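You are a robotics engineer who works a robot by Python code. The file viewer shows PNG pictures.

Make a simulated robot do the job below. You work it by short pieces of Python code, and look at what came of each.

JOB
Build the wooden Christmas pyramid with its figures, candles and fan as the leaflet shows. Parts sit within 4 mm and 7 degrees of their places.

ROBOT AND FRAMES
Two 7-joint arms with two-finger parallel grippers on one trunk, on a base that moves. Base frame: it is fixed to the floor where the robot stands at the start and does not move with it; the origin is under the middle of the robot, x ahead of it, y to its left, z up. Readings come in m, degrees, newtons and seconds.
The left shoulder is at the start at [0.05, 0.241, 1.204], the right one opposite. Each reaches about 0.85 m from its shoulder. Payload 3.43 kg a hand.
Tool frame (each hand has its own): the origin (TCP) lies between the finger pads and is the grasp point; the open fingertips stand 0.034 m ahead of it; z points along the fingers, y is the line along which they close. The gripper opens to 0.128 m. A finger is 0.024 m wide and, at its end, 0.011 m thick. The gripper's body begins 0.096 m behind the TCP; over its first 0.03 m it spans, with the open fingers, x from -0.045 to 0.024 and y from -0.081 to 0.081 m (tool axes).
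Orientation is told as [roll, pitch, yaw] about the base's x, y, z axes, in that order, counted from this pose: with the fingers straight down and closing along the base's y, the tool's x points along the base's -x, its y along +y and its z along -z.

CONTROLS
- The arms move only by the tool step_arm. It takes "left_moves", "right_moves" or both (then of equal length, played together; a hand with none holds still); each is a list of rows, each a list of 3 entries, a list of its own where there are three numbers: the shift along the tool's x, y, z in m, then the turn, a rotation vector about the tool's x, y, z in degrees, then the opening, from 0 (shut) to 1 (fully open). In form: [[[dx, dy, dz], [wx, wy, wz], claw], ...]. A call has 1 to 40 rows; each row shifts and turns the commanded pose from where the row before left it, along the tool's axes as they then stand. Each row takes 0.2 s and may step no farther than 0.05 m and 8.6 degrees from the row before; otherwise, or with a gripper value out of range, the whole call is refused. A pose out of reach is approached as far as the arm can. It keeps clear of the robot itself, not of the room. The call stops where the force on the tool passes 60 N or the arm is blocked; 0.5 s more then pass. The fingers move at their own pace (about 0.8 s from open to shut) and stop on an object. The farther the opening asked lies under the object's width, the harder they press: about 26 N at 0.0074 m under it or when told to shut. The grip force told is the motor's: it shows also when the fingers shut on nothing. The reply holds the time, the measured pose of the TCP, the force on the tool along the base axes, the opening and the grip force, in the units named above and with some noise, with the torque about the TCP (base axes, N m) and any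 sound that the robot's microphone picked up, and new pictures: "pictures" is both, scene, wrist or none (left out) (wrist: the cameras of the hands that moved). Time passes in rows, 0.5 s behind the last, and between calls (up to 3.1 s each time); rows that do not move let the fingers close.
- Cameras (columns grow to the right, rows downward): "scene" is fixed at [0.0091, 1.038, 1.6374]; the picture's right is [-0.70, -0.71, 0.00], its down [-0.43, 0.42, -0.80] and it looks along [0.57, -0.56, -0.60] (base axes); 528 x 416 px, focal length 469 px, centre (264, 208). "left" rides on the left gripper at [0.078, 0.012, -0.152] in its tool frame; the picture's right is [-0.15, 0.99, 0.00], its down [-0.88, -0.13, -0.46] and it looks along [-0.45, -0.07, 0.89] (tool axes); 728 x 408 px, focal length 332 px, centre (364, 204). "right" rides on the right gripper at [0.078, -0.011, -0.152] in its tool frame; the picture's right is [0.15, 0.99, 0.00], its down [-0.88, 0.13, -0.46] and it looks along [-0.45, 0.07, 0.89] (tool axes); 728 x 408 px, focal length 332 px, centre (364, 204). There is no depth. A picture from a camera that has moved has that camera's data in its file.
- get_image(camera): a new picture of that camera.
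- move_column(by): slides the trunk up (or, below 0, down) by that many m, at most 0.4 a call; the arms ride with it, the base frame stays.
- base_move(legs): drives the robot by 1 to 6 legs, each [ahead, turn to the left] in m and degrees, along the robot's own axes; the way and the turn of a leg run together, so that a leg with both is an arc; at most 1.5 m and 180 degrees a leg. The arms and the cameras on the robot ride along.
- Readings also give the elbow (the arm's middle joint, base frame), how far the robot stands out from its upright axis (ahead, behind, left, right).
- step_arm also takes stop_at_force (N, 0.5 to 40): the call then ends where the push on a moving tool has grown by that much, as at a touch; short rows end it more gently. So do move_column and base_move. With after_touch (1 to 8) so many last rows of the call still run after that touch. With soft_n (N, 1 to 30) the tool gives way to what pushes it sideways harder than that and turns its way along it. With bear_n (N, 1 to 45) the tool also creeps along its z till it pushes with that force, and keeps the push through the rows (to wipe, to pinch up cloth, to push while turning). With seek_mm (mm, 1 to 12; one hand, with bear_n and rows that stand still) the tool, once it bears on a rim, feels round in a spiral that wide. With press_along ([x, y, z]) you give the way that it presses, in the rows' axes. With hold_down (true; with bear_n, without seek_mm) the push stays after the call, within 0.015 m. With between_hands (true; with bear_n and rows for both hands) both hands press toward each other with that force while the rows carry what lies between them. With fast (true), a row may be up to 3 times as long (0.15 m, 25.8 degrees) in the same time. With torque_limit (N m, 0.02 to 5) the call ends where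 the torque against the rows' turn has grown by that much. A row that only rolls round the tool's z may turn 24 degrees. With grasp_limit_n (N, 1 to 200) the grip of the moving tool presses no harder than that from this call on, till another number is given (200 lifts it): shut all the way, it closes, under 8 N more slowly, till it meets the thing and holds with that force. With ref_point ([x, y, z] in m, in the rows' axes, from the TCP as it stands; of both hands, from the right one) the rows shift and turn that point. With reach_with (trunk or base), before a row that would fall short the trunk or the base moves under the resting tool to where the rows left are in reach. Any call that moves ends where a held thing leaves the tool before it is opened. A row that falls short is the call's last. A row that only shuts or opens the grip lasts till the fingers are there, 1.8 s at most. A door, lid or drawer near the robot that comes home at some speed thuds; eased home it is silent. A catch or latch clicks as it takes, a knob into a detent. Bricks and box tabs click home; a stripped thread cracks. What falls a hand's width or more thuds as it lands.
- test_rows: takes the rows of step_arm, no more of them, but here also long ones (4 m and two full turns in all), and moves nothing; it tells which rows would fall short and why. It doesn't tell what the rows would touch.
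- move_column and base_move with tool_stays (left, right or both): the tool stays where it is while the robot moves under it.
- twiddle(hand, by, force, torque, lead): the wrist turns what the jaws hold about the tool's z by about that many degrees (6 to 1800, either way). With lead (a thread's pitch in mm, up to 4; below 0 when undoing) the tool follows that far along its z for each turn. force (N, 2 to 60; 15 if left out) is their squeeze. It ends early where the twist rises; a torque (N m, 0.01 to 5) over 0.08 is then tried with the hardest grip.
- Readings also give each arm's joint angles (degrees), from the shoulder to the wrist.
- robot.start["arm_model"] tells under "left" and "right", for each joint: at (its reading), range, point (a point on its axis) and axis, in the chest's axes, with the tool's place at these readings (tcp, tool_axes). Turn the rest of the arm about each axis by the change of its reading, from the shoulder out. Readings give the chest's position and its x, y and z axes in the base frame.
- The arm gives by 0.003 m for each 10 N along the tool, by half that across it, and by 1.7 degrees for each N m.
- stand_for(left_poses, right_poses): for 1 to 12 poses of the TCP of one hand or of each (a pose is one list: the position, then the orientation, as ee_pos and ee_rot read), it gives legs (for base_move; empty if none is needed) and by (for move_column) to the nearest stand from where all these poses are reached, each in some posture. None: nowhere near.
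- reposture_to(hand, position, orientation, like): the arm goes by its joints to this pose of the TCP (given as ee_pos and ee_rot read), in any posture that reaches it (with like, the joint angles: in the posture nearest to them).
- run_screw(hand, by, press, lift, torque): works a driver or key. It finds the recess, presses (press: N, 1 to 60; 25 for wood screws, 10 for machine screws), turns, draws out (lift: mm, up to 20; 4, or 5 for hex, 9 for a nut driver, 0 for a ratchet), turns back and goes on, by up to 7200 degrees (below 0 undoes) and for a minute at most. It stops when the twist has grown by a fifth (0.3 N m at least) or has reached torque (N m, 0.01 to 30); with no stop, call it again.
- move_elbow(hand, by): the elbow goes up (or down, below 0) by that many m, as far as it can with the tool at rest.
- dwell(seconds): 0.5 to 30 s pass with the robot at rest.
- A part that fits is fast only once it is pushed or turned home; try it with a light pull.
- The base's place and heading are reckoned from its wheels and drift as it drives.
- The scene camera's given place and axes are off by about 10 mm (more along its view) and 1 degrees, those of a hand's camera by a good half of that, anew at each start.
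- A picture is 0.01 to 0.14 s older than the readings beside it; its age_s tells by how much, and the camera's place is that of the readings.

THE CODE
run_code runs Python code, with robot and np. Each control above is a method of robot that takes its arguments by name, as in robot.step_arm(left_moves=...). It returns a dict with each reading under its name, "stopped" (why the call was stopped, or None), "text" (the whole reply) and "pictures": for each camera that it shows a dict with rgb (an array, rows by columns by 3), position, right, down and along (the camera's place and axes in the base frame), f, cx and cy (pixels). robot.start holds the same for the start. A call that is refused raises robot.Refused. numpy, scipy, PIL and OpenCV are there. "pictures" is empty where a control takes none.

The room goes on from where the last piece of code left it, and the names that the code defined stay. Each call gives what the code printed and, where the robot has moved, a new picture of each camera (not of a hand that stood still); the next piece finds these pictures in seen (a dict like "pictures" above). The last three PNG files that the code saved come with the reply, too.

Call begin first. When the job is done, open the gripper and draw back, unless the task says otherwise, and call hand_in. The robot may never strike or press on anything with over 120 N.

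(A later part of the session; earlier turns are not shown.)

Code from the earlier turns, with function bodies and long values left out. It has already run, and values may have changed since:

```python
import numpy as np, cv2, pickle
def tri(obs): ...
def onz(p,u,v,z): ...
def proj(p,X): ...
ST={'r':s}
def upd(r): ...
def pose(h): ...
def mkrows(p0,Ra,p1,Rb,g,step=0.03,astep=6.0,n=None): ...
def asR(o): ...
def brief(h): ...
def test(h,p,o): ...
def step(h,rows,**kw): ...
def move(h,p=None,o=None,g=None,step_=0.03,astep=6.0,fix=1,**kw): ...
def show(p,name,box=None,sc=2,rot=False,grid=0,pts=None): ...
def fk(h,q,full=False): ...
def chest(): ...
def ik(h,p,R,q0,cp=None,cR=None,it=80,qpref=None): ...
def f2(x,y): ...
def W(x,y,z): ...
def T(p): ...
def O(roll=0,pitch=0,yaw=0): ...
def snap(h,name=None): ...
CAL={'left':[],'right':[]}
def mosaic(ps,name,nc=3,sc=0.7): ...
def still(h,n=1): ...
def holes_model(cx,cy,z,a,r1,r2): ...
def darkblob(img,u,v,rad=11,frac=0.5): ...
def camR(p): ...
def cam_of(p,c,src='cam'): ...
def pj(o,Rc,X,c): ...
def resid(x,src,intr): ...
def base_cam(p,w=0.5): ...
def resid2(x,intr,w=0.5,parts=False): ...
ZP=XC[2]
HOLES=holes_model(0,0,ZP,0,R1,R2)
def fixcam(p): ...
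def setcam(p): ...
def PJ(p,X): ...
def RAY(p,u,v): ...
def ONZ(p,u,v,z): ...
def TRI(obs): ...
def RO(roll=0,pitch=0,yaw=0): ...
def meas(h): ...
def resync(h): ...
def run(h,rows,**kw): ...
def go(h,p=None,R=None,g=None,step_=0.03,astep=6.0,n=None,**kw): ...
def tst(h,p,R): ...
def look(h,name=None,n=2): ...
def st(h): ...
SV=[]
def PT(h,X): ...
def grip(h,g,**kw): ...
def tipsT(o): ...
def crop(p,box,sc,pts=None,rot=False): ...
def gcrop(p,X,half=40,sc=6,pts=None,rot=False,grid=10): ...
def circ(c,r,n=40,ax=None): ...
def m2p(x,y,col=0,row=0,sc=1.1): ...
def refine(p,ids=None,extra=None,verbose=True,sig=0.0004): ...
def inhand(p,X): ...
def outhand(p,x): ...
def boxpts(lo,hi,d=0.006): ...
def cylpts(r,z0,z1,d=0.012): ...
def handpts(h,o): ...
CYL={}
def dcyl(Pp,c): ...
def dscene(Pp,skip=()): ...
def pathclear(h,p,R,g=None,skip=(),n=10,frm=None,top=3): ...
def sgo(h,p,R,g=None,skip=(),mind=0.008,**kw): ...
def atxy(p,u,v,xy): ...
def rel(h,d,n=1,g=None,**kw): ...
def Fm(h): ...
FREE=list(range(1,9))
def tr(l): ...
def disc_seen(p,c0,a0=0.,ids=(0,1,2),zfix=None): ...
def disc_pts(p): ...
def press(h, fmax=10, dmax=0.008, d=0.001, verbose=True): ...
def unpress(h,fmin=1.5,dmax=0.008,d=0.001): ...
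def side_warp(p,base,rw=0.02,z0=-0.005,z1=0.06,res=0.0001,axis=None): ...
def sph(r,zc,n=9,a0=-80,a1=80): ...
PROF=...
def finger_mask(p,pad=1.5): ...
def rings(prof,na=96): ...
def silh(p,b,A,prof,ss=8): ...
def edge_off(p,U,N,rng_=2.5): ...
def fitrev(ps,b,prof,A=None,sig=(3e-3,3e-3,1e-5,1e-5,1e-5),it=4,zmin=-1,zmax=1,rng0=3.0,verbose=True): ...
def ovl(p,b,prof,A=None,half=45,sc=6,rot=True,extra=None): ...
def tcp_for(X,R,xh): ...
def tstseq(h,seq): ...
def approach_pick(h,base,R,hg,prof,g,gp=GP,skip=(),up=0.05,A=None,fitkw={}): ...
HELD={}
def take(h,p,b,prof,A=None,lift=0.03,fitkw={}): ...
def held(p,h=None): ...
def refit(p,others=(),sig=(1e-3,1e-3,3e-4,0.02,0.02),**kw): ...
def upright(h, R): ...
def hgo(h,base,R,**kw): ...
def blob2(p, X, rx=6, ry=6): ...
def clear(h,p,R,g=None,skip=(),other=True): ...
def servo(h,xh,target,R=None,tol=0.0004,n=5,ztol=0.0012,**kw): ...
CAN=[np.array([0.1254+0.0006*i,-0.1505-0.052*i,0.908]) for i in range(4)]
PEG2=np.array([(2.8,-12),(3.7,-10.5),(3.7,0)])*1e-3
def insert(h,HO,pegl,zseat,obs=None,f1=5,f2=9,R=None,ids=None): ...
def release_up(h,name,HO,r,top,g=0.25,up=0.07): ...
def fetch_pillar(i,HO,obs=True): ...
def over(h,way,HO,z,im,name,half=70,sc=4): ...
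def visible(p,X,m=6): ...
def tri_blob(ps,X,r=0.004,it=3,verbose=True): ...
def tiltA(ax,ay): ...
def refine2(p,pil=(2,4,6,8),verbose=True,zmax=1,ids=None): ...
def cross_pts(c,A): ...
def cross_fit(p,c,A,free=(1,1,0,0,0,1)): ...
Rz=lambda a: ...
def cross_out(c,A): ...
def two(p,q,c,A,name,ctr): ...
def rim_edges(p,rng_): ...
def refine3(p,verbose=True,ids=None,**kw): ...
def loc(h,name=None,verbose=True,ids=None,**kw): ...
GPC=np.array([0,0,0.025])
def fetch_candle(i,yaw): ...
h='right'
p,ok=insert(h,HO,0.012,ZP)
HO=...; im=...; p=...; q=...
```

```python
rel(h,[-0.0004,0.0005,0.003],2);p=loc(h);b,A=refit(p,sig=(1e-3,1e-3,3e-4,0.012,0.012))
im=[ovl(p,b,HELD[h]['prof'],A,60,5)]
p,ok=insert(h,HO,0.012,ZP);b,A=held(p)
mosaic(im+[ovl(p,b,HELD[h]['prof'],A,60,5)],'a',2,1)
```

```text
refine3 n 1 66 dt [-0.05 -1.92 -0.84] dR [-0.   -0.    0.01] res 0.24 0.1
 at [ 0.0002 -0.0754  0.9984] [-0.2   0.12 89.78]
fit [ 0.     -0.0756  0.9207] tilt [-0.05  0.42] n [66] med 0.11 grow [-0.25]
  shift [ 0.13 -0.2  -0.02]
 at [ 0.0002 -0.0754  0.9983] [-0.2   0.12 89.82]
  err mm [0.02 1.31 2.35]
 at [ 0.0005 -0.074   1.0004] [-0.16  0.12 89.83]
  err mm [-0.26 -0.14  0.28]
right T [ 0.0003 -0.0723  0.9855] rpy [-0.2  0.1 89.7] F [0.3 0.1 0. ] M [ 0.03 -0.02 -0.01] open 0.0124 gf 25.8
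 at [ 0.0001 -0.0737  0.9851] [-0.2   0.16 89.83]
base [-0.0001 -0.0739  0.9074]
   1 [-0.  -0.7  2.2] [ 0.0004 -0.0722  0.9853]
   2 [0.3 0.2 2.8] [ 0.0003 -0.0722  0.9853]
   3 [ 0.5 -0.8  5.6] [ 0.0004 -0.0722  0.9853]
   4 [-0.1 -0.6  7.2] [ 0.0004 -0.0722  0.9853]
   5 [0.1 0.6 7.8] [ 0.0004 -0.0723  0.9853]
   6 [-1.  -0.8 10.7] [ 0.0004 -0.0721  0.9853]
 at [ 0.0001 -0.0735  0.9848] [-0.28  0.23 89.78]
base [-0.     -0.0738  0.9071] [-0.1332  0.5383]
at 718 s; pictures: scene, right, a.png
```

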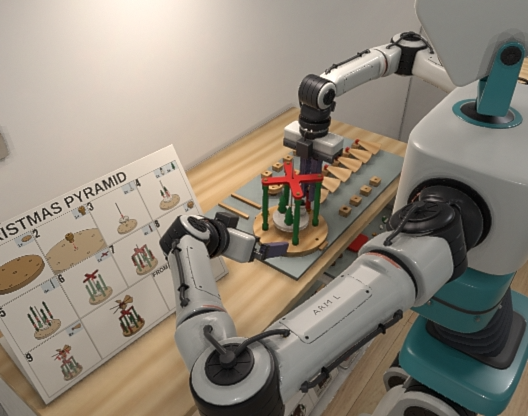

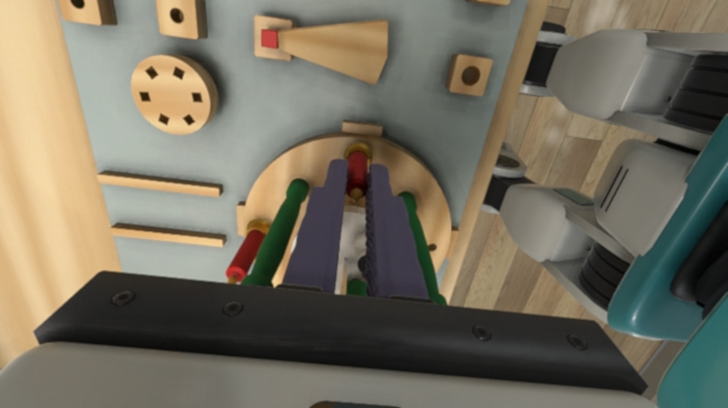

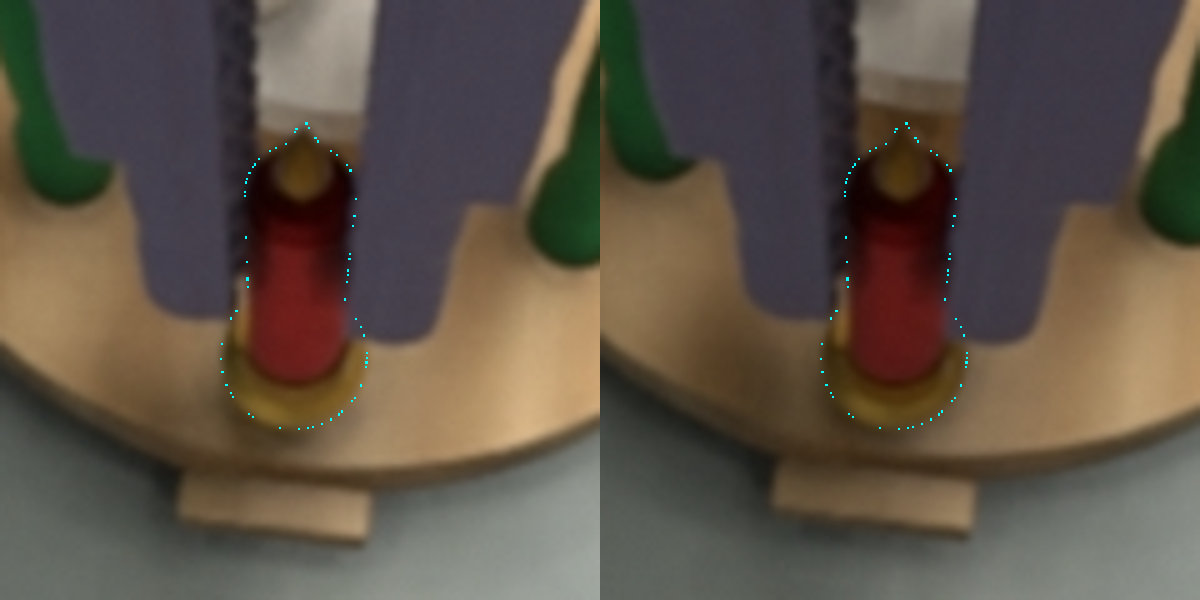

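```python
p=release_up(h,'C7',HO,0.011,0.987,g=0.21,up=0.06)
sgo(h,[0.0,-0.12,1.10],RO(0,0,90));sgo(h,[0.11,-0.24,1.11],RO(0,0,30))
sgo('left',[-0.03,0.215,1.01],[0,-54,-88])
im=fetch_candle(2,0);HO=HOLES[3]
hgo(h,[-0.03,-0.17,1.02],upright(h,RO(0,0,0)));hgo(h,[-0.10,-0.08,1.08],upright(h,RO(0,0,-10)));hgo(h,[-0.09,0.06,1.085],upright(h,RO(0,0,-45)));hgo(h,[-0.01,0.105,1.07],upright(h,RO(0,0,-80)))
p,q=over(h,[[0,0.10,0.97]],HO,0.945,im,'a',60,5);print(ST['r']['right_joint angles'],ST['r']['right_elbow'])
```

```text
unpressed [-0.4  0.7 -0.3]
 at [-0.0012 -0.0732  1.0444] [-0.2   0.13 89.86]
 at [ 0.1298 -0.2565  1.0331] [-0.51 -0.12  0.26]
fit [ 0.1255 -0.2556  0.908 ] tilt [-0.  0.] n [86] med 0.14 grow [-0.21]
 at [ 0.1249 -0.254   0.9871] [ 0.26 -0.12 -0.2 ]
fit [ 0.1254 -0.2558  0.908 ] tilt [0. 0.] n [94] med 0.16 grow [-0.06]
  err in hand [-0.45 -1.9   2.06]
 at [ 0.1244 -0.2555  0.9862] [ 0.23 -0.1  -0.25]
fit [ 0.1253 -0.256   0.908 ] tilt [0. 0.] n [105] med 0.14 grow [-0.09]
  err in hand [-0.82 -0.59  1.19]
 at [ 0.1261 -0.2558  0.9852] [ 0.27 -0.12 -0.2 ]
fit [ 0.1257 -0.256   0.908 ] tilt [-0.  0.] n [100] med 0.14 grow [-0.06]
  err in hand [ 0.49 -0.37  0.24]
right T [ 0.1265 -0.2538  0.986 ] rpy [ 0.3 -0.1 -0.3] F [ 0.6 -0.5 -0.8] M [0.   0.03 0.  ] open 0.0125 gf 26.0
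right T [ 0.1242 -0.2553  1.0204] rpy [ 0.3 -0.1 -0.3] F [-0.3 -0.5  0.1] M [-0.03 -0.04  0.01] open 0.0125 gf 25.9
 at [ 0.1255 -0.2567  1.0198] [ 0.24 -0.11 -0.21]
fit [ 0.125  -0.2565  0.9425] tilt [0.14 0.22] n [66] med 0.12 grow [-0.34]
  shift [-0.09  0.49 -0.02]
refine3 n 1 75 dt [-0.27 -0.47 -0.63] dR [-0.01  0.   -0.04] res 0.42 0.07
 at [-0.0019  0.0765  1.0237] [  0.22  -0.2  -80.05]
refine3 n 2 88 dt [-1.99 -0.36  0.84] dR [-0.07 -0.05 -0.14] res 0.13 0.06
 at [-0.0308  0.216   1.0107] [  0.07 -54.03 -88.09]
[115.3, -6.8, -108.9, 80.2, 119.3, -74.8, 158.7] [0.5417, 0.174, 1.329]
at 753 s; pictures: scene, right, left, a.png
```

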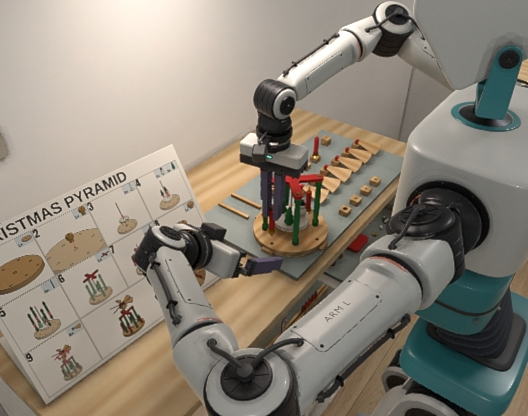

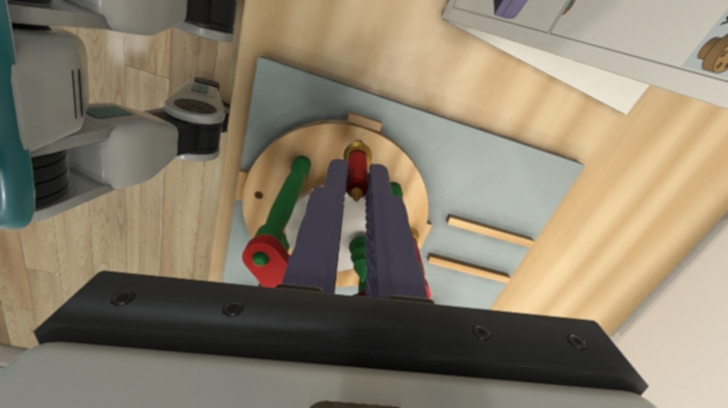

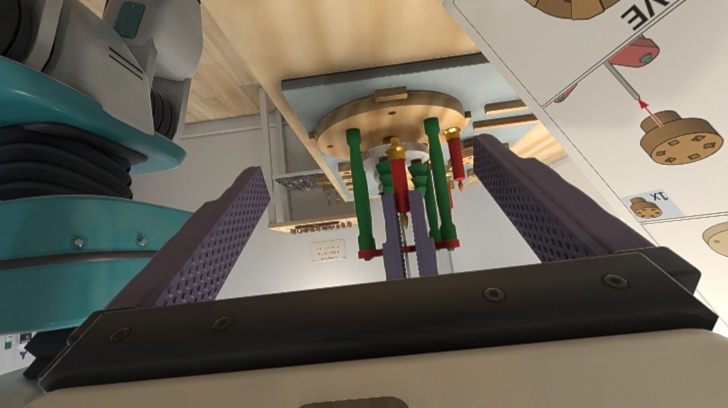

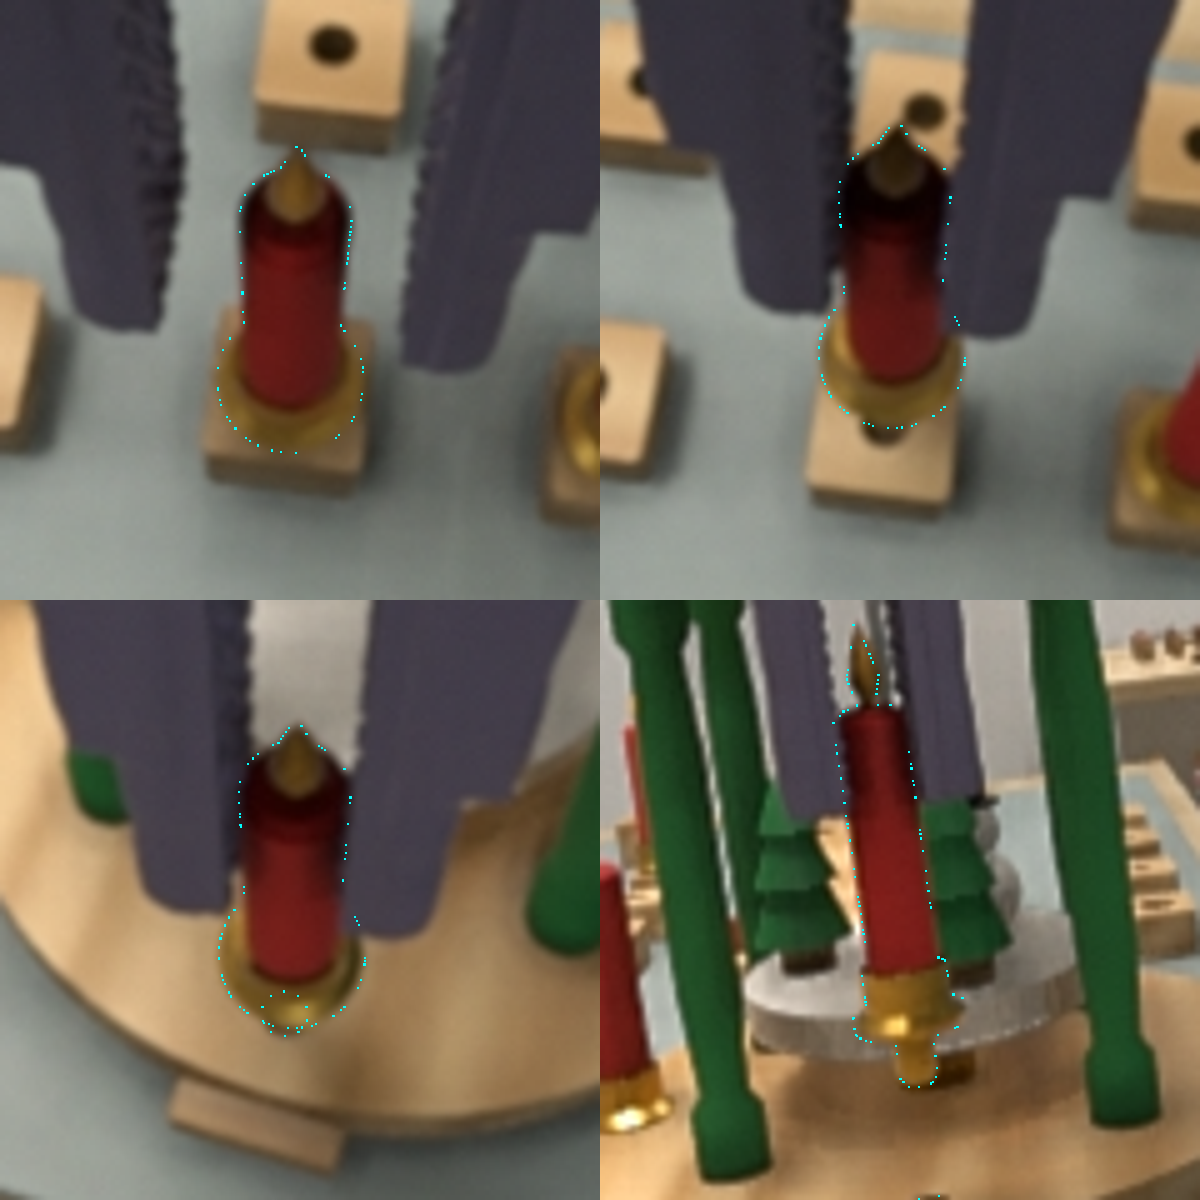

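```python
FREE.remove(3)
p,ok=insert(h,HO,0.012,ZP)
if not ok:
    rel(h,[0,0,0.003],2);p,ok=insert(h,HO,0.012,ZP)
q=loc('left');mosaic([gcrop(q,HO+[0,0,0.02],40,8,PJ(q,circ(HO,0.011,16)),rot=True)],'b',1,1)
if ok:
    p=release_up(h,'C3',HO,0.011,0.987,g=0.19,up=0.06)
    sgo(h,[-0.005,0.095,1.145],RO(0,0,-78),mind=0.006);sgo(h,[-0.08,0.04,1.16],RO(0,0,-40));sgo(h,[-0.06,-0.12,1.15],RO(0,0,0));sgo(h,[0.11,-0.29,1.11],RO(0,0,0))
    im=fetch_candle(3,0);HO=HOLES[5]
    p,q=over(h,[[-0.05,-0.2,1.015],[-0.115,-0.09,0.98],[-0.11,0,0.96]],HO,0.945,im,'a',60,5)
```

```text
at [-0.0019  0.0766  1.0237] [  0.22  -0.2  -80.05]
  err mm [  1.85  -2.72 -23.47]
 at [-0.0005  0.0734  1.0005] [  0.23  -0.2  -80.04]
  err mm [ 0.47  0.55 -0.3 ]
 at [-0.      0.0737  1.    ] [  0.23  -0.19 -80.03]
  err mm [-0.07  0.18  0.25]
right T [0.0002 0.0725 0.9848] rpy [  0.2  -0.2 -80.1] F [-0.3  0.3  2.5] M [-0.    0.06  0.02] open 0.0125 gf 25.9
 at [-0.0001  0.0733  0.9853] [  0.22  -0.22 -80.07]
base [-0.      0.0738  0.908 ]
   1 [0.1 0.7 4.2] [0.0002 0.0725 0.9847]
   2 [-0.3 -0.2  8. ] [0.0003 0.0725 0.9847]
   3 [ 0.1 -3.   9.7] [0.     0.0727 0.9847]
 at [-0.0003  0.0736  0.9854] [  0.28  -0.29 -80.08]
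base [-0.0001  0.0739  0.9081] [0.175  0.0757]
refine3 n 1 86 dt [-2.35 -0.52  0.83] dR [-0.05 -0.01 -0.03] res 0.06 0.1
 at [-0.0316  0.2156  1.011 ] [  0.09 -54.   -88.  ]
  unpressed [ 0.4 -0.2 -0.7]
 at [0.0007 0.073  1.046 ] [  0.27  -0.18 -80.02]
 at [ 0.1285 -0.3075  1.0303] [0.03 0.09 0.03]
fit [ 0.1253 -0.3077  0.908 ] tilt [-0.  0.] n [95] med 0.16 grow [-0.16]
 at [ 0.1251 -0.3075  0.9882] [0.08 0.05 0.  ]
fit [ 0.1253 -0.308   0.908 ] tilt [-0.  0.] n [102] med 0.2 grow [-0.13]
  err in hand [-0.16 -0.57  3.19]
 at [ 0.1248 -0.3071  0.9847] [ 0.04  0.08 -0.03]
fit [ 0.1249 -0.3076  0.908 ] tilt [-0.  0.] n [111] med 0.2 grow [-0.18]
  err in hand [-0.06 -0.55 -0.25]
 at [ 0.1255 -0.3082  0.9849] [ 0.06  0.12 -0.04]
fit [ 0.125  -0.3078  0.908 ] tilt [-0.  0.] n [99] med 0.23 grow [-0.16]
  err in hand [ 0.52  0.32 -0.11]
right T [ 0.1258 -0.307   0.9863] rpy [ 0.1  0.1 -0.1] F [-0.5 -0.7 -0.5] M [-0.   -0.01  0.02] open 0.0125 gf 25.7
right T [ 0.1249 -0.3061  1.02  ] rpy [ 0.1  0.1 -0.1] F [-0.  -0.8  0.2] M [0.02 0.02 0.01] open 0.0124 gf 25.9
 at [ 0.1254 -0.308   1.0194] [ 0.06  0.08 -0.03]
fit [ 0.1249 -0.3078  0.9425] tilt [-0.01  0.  ] n [61] med 0.1 grow [-0.34]
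  shift [-0.01 -0.09 -0.03]
refine3 n 3 64 dt [-0.82 -0.3   0.03] dR [-0.03  0.01 -0.04] res 0.56 0.07
 at [-0.0755 -0.0001  1.0217] [ 0.04  0.07 -0.06]
refine3 n 1 88 dt [-2.34 -0.83  0.79] dR [-0.03 -0.09 -0.03] res 0.04 0.08
 at [-0.0311  0.2155  1.0106] [  0.14 -54.   -88.04]
at 799 s; pictures: scene, right, b.png, a.png
```

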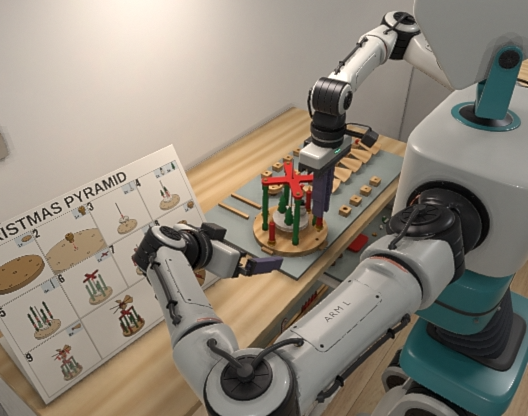

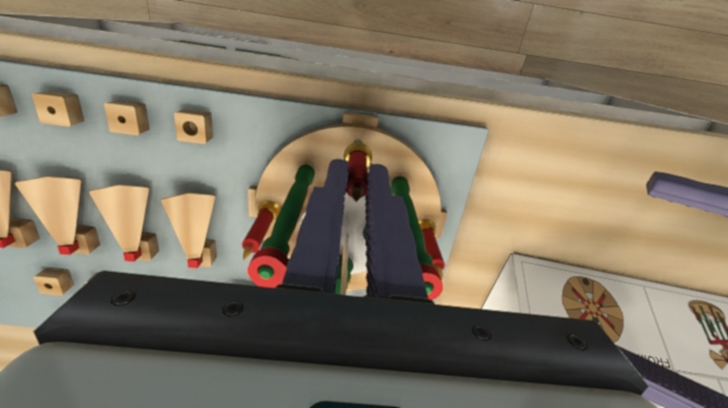

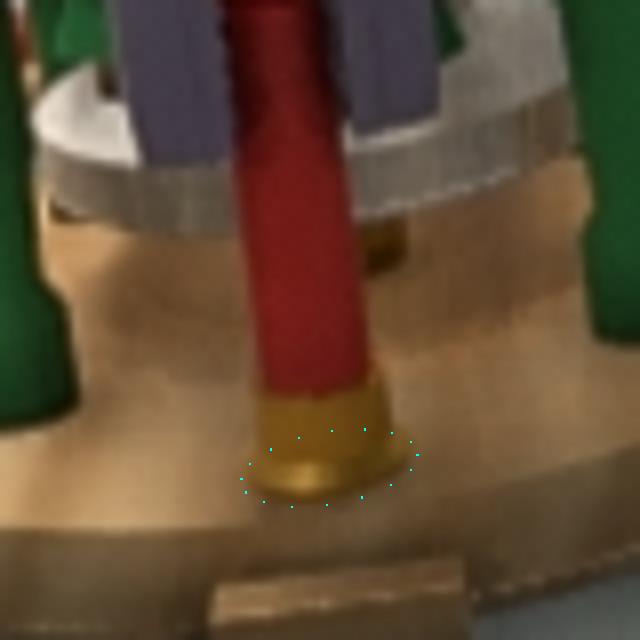

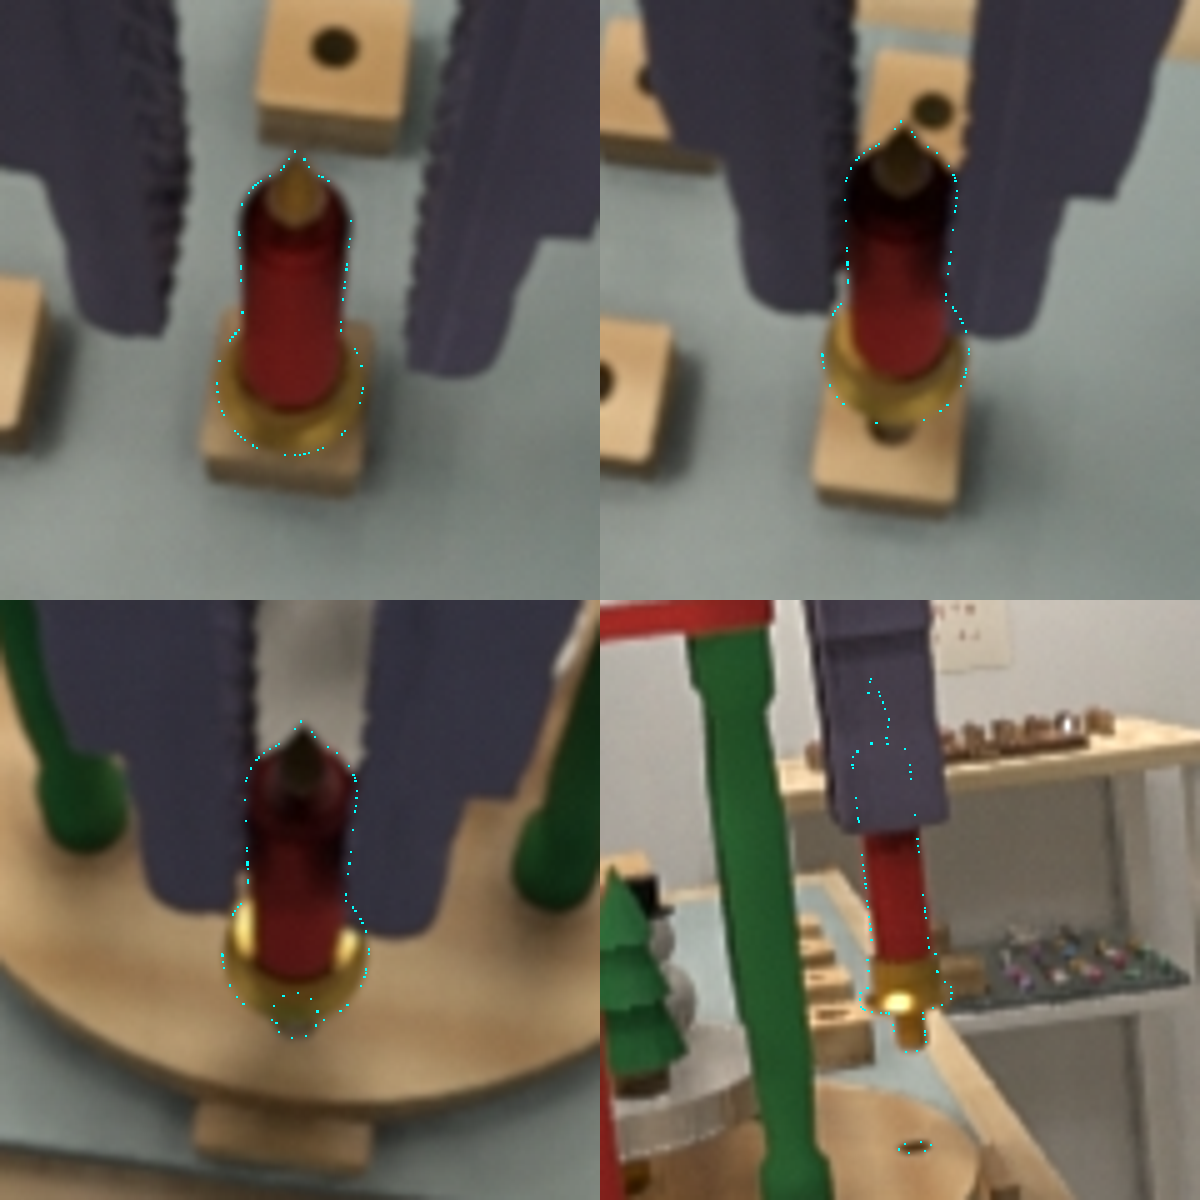

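```python
FREE.remove(5)
p,ok=insert(h,HO,0.012,ZP)
if not ok:
    rel(h,[0,0,0.003],2);p,ok=insert(h,HO,0.012,ZP)
q=loc('left')
if ok:
    p=release_up(h,'C5',HO,0.011,0.987,g=0.21,up=0.06)
    sgo(h,[-0.10,-0.01,1.12],RO(0,0,0));sgo(h,[-0.03,-0.16,1.12],RO(0,-10,0),g=0.9)
    sgo(h,[0.06,-0.155,0.985],RO(0,-38,0));BV=[loc(h)]
    sgo(h,[0.04,-0.19,0.985],RO(0,-42,80));BV.append(loc(h))
    sgo(h,[0.08,-0.165,0.99],RO(0,0,90));BV.append(loc(h))
    mosaic([gcrop(x,[0.07,-0.135,0.915],(130,90),3,None,rot=True) for x in BV]+[gcrop(q,[0,0,0.99],(130,90),3,None,rot=True)],'a',2,1)
```

```text
at [-0.0757 -0.0001  1.0217] [ 0.03  0.07 -0.05]
  err mm [  1.8   -0.14 -21.79]
 at [-0.0742 -0.0003  1.0007] [ 0.02  0.12 -0.05]
  err mm [ 0.45  0.05 -0.84]
 at [-0.0741 -0.0003  1.0008] [ 0.03  0.12 -0.06]
  err mm [ 0.36  0.06 -0.96]
STOPPED: stopped in row 16 (right hand): the force on the tool changed by as much as was asked; the commanded pose now lies on the row's line, as far along as the tool got
right T [-0.0736  0.0004  0.9853] rpy [ 0.1  0.1 -0.1] F [ 0.3 -0.7 -0.4] M [-0.01  0.03  0.  ] open 0.0123 gf 25.7
 at [-0.0739  0.      0.9857] [ 0.06  0.07 -0.05]
base [-0.0744  0.0003  0.9088]
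   1 [-0.2 -0.4  3.1] [-0.0735  0.0002  0.9853]
   2 [0.9 0.1 4. ] [-0.0736  0.0004  0.9852]
   3 [ 1.1 -0.3  6.9] [-0.0736  0.0004  0.9852]
   4 [-0.5 -1.9  9.5] [-0.0736  0.0004  0.9852]
 at [-0.0738  0.0001  0.9856] [ 0.02  0.05 -0.1 ]
base [-0.0743  0.0004  0.9087] [-0.0474  0.0436]
refine3 n 0 79 dt [-2.11 -0.5   0.78] dR [-0.12  0.01 -0.02] res - 0.07
 at [-0.0314  0.2157  1.0108] [ -0.01 -54.08 -87.96]
  unpressed [0.  0.3 0.1]
 at [-0.0738  0.001   1.0465] [ 0.06  0.13 -0.05]
refine3 n 0 37 dt [ 0.29 -1.54  0.07] dR [ 0. -0. -0.] res - 0.06
 at [ 0.0622 -0.1556  0.9862] [ -0.08 -37.9    0.15]
refine3 n 2 59 dt [ 0.07 -1.04 -0.22] dR [ 0.05 -0.03 -0.01] res 0.45 0.08
 at [ 0.0392 -0.1902  0.9849] [ -0.72 -42.38  80.54]
refine3 n 3 26 dt [ 0.22 -1.12 -0.23] dR [ 0.   -0.02  0.08] res 0.43 0.06
 at [ 0.0797 -0.1649  0.9886] [ 0.05  0.08 90.1 ]
at 829 s; pictures: scene, right, a.png
```

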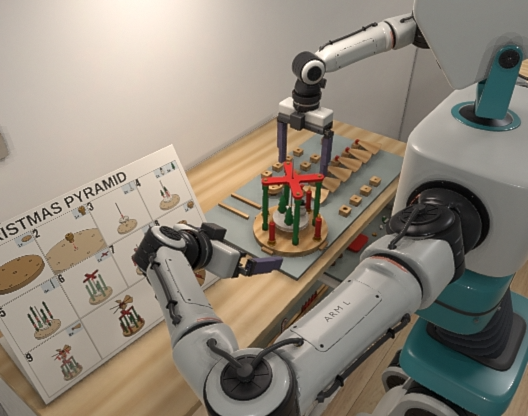

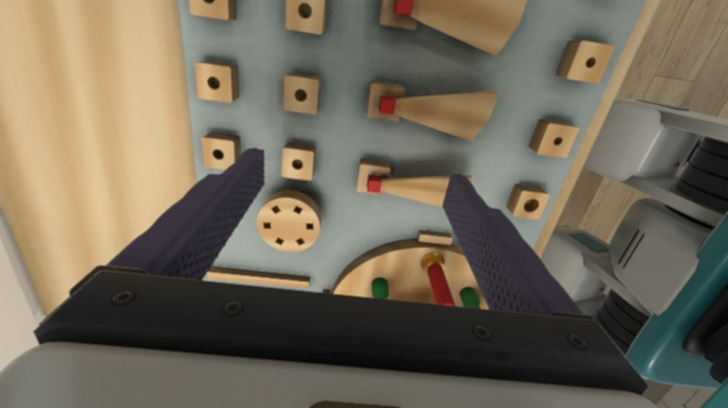

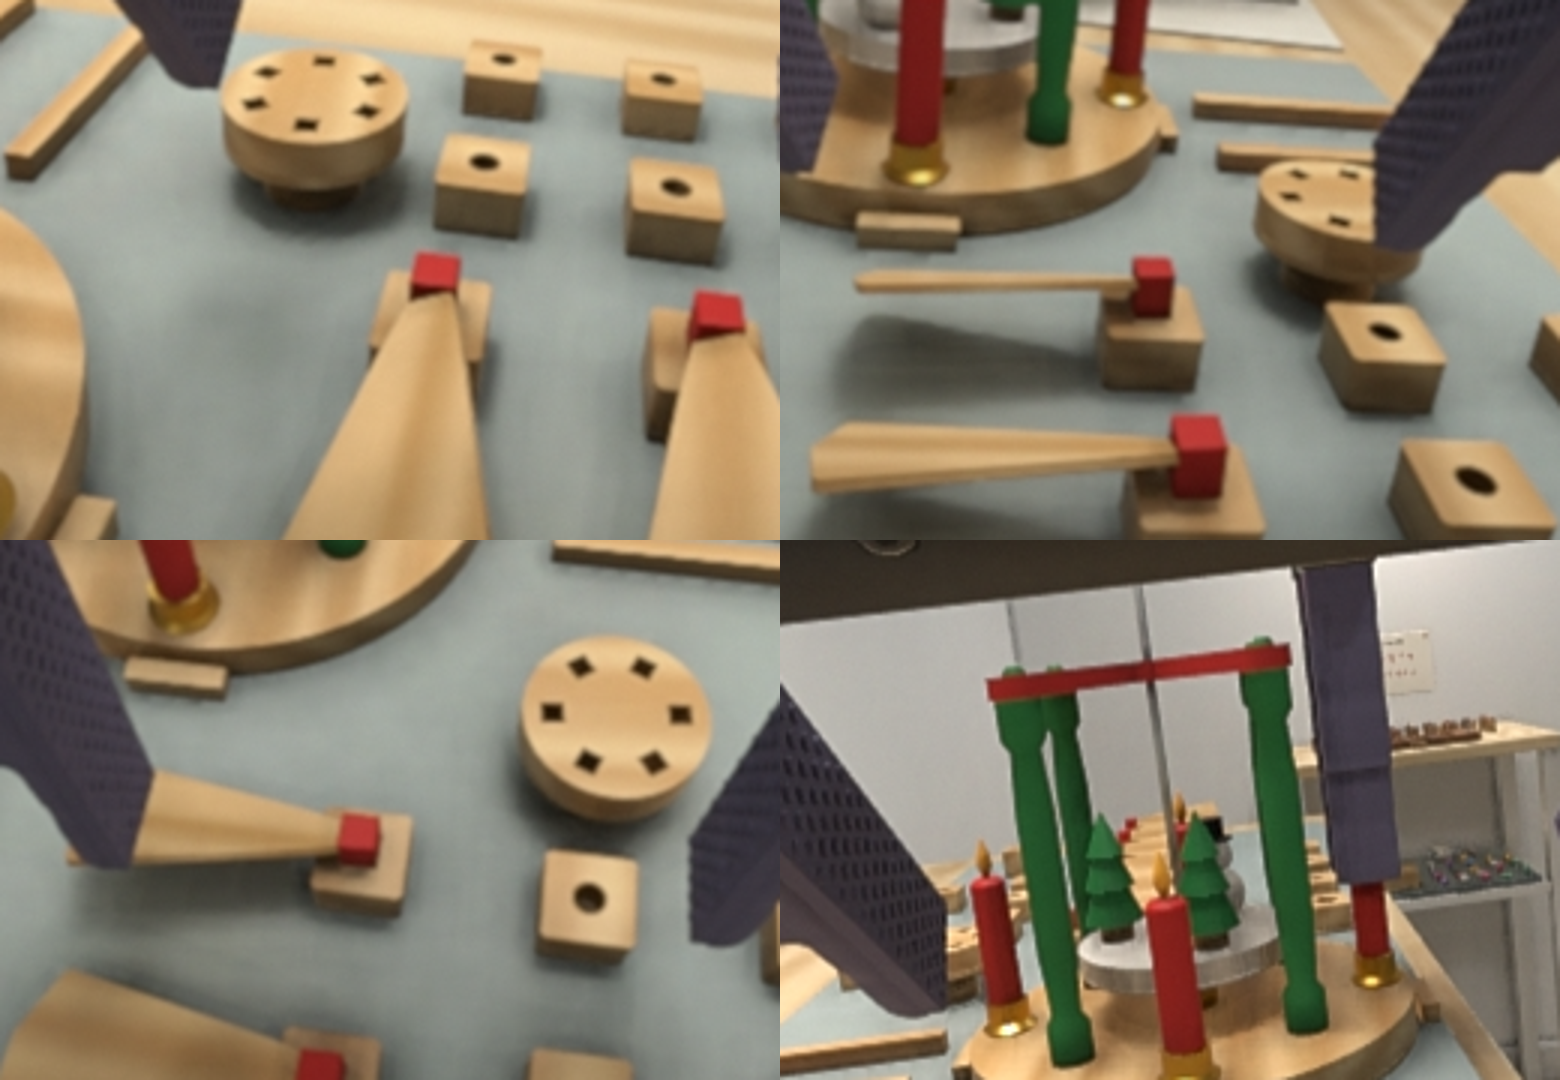

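```python
VV=CAL['left']+SV+BV
for x in VV: x.setdefault('open',0.1278)
hc=ONZ(BV[2],289.5,221.5,0.921);print(hc)
u=[(BV[2],*blob2(BV[2],ONZ(BV[2],267.5,226,0.921),4,4))]
HH=np.array([tri_blob(VV,hc+0.0165*np.array([np.cos(a),np.sin(a),0]),0.003) for a in np.radians(np.arange(0,360,60))])
HC=HH.mean(0);print(HC,np.linalg.norm(HH-HC,axis=1),np.degrees(np.arctan2(*(HH-HC)[:,1::-1].T)))
B1=np.array([0.03,-0.146,0.915])
mosaic([gcrop(x,B1,(85,60),5,None,grid=10) for x in (SV[0],SV[1],SV[3],BV[1])],'a',2,1)
mosaic([gcrop(x,HC-[0,0,0.008],45,6,PJ(x,np.r_[HH,circ(HC,0.024),circ(HC-[0,0,0.014],0.024),circ(HC-[0,0,0.03],0.012)]),rot=True) for x in (SV[3],BV[0],BV[2])],'b',3,1)
```

```text
[ 0.1267 -0.1062  0.921 ]
[ 0.145  -0.1006  0.922 ] 8 0.45
[ 0.1348 -0.0871  0.922 ] 11 0.48
[ 0.1179 -0.0892  0.922 ] 12 0.48
[ 0.1111 -0.1046  0.922 ] 10 0.32
[ 0.1213 -0.1185  0.922 ] 11 0.48
[ 0.1382 -0.1166  0.922 ] 8 0.35
[ 0.128  -0.1028  0.922 ] [0.0171 0.0171 0.017  0.017  0.0171 0.0171] [   7.179    66.6643  126.9426 -173.8797 -113.1591  -53.6254]
at 829 s; pictures: a.png, b.png
```

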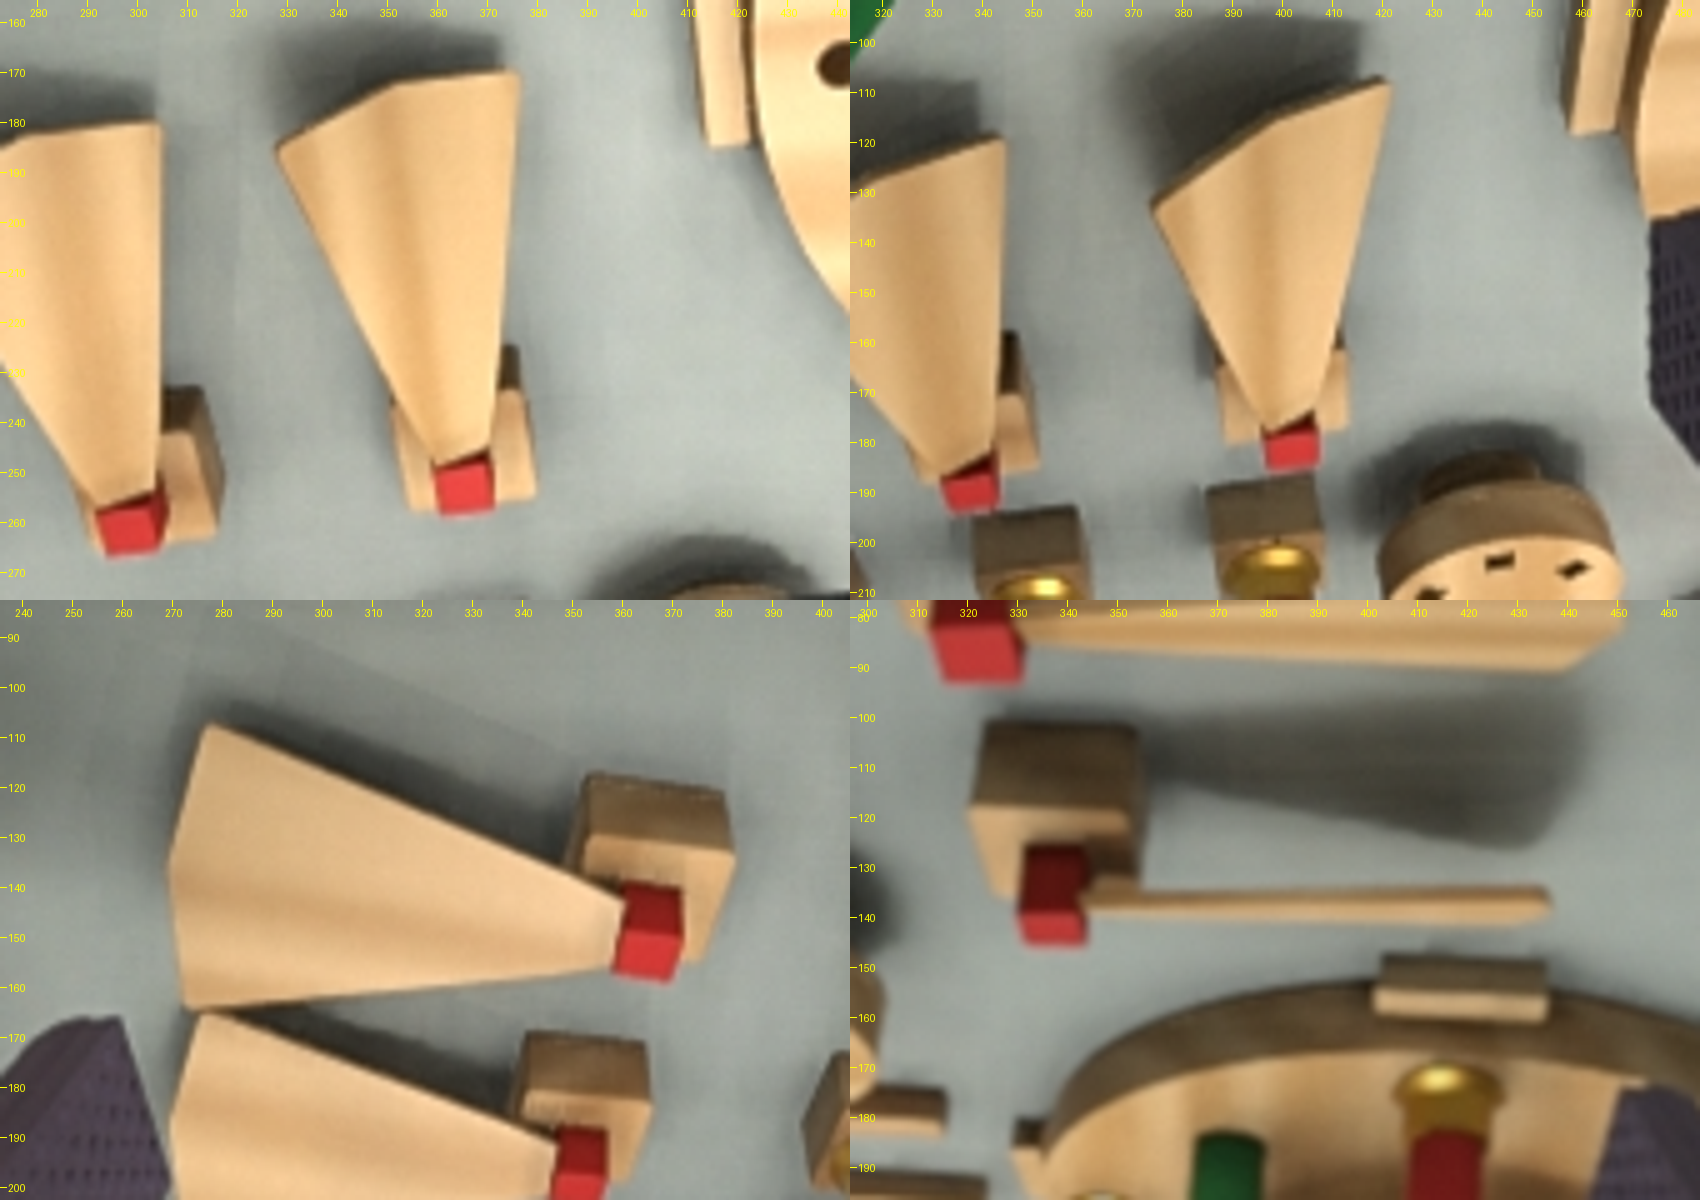

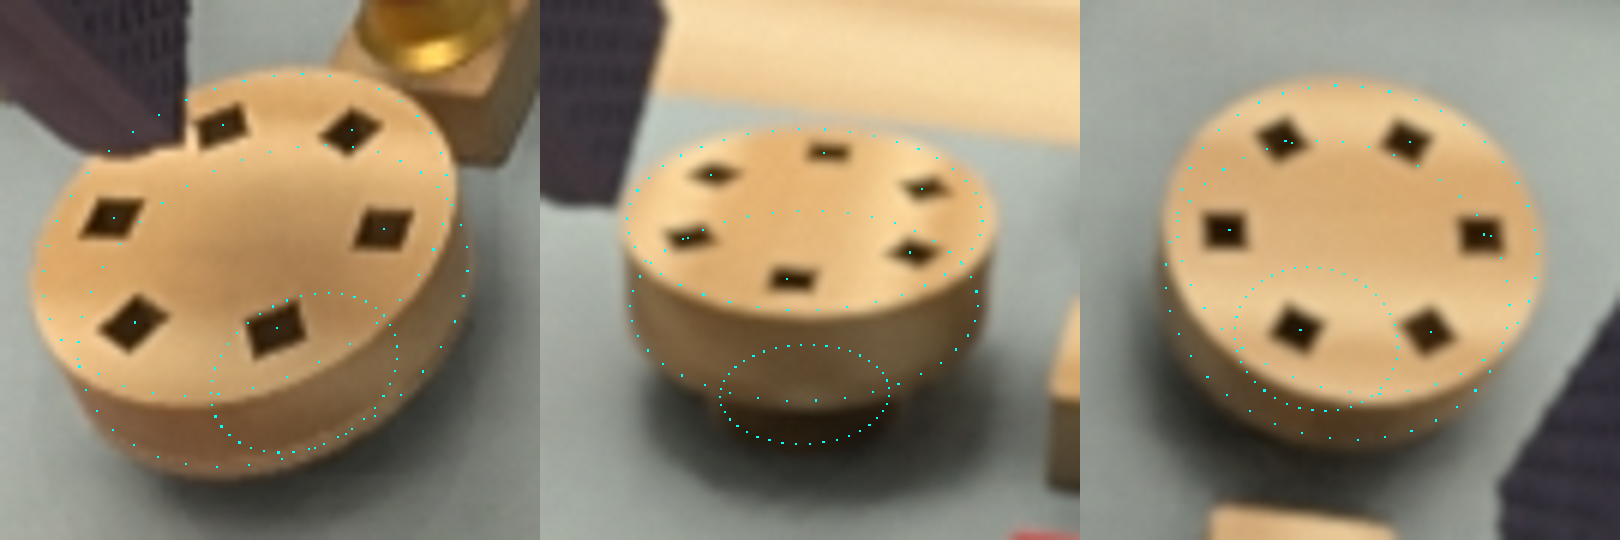

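```python
for n,l in dict(high=[(328,186),(373.7,133.5),(272.5,164)],low=[(376,170.3),(421,108.5),(277,107.5)],mid=[(352,172.3),(397,117),(269.3,136)],cA=[(371,257.5),(407,184),(372,150)],cB=[(360.5,258.5),(396.5,185),(369.5,159)],cC=[(359.5,249),(396,178),(358,157.5)],cD=[(370.5,247),(406.5,176.5),(360,149)]).items():
    print(n,*TRI([(x,*u) for x,u in zip((SV[0],SV[1],SV[3]),l)]))
print('cube bottom',atxy(SV[3],372,140,[0.0695,-0.1425]),atxy(BV[1],331.5,126,[0.0695,-0.152]))
print('blade root',ONZ(SV[3],360.5,143,0.9135),ONZ(SV[3],358,156,0.9185))
```

```text
high [-0.0054 -0.1647  0.9239] [0.3833 0.3181 0.2392]
low [-0.0045 -0.1265  0.9036] [0.0944 0.3585 0.3547]
mid [-0.0091 -0.1457  0.9136] [0.6006 0.7263 0.1446]
cA [ 0.0694 -0.1412  0.9205] [0.2344 0.0893 0.3219]
cB [ 0.0695 -0.1509  0.9203] [0.213  0.1657 0.084 ]
cC [ 0.0599 -0.1507  0.9196] [0.6159 0.4766 0.5722]
cD [ 0.0593 -0.141   0.9199] [0.8217 0.5009 0.7796]
cube bottom [ 0.0705 -0.1422  0.9073] [ 0.0688 -0.1518  0.9108]
blade root [ 0.0605 -0.1414  0.9135] [ 0.0601 -0.1508  0.9185]
at 829 s; pictures: none, as the robot has not moved
```

```python
h='right'
sgo(h,[0.05,-0.17,1.09],RO(0,-25,80));sgo(h,[0.01,-0.15,1.07],RO(0,-50,85));v1=loc(h)
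sgo('left',[-0.025,0.17,1.08],[0,-55,-85],g=0.9);v2=loc('left')
sgo(h,[0.02,-0.15,1.15],RO(0,-20,60));sgo(h,[-0.01,0,1.165],RO(0,0,0));v3=loc(h)
def rotor(vs):
    out=[]
    for n,a0,pr in [('tree',-4,PROF['tree']),('tree',116,PROF['tree']),('snow',-124,PROF['snow'])]:
        a0+=ROT0;b_,_=fitrev(vs,[0.0272*np.cos(np.radians(a0)),0.0272*np.sin(np.radians(a0)),0.9385],pr,sig=(2e-3,2e-3,1e-3,0.005,0.005),verbose=False);out.append(b_)
    out=np.array(out);c_=out.mean(0);an=np.degrees(np.arctan2(*(out-c_)[:,1::-1].T));print(out,c_,an);return an
ROT0=0;an=rotor([v1,v2,q,BV[1]])
bs,As=fitrev([v1,v2,v3],[0,0.0003,0.9384],PROF['shaft'],tiltA(0,0.5),sig=(5e-4,5e-4,1e-3,0.02,0.02),zmin=0.112,rng0=2.5);STOP=bs+As@[0,0,0.1605];print(STOP)
mosaic([gcrop(x,STOP-[0,0,0.025],45,6,silh(x,bs,As,PROF['shaft'])[1][::3]) for x in (v1,v2,v3)],'a',3,1)
```

```text
refine3 n 0 72 dt [ 0.16 -0.21 -0.03] dR [ 0.06  0.03 -0.  ] res - 0.07
 at [ 0.0096 -0.1494  1.0702] [  0.42 -49.75  84.31]
refine3 n 0 72 dt [-1.09 -0.49  1.43] dR [-0.04  0.01 -0.02] res - 0.05
 at [-0.0254  0.1692  1.0806] [  0.24 -54.81 -85.31]
refine3 n 4 97 dt [ 0.33 -0.98  0.01] dR [-0.08 -0.01 -0.04] res 0.45 0.06
 at [-0.01   -0.0013  1.1649] [ 0.05 -0.35  0.24]
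[[ 0.0272 -0.0023  0.9392]
 [-0.0111  0.0241  0.9387]
 [-0.0153 -0.0218  0.9373]] [0.0002 0.     0.9384] [  -4.8466  115.3057 -125.4988]
fit [-0.0006  0.0001  0.939 ] tilt [0.3  0.53] n [76, 58, 30] med 0.15 grow [ 0.03 -0.12 -0.12]
[0.0003 0.0016 1.0995]
at 839 s; pictures: scene, right, left, a.png
```

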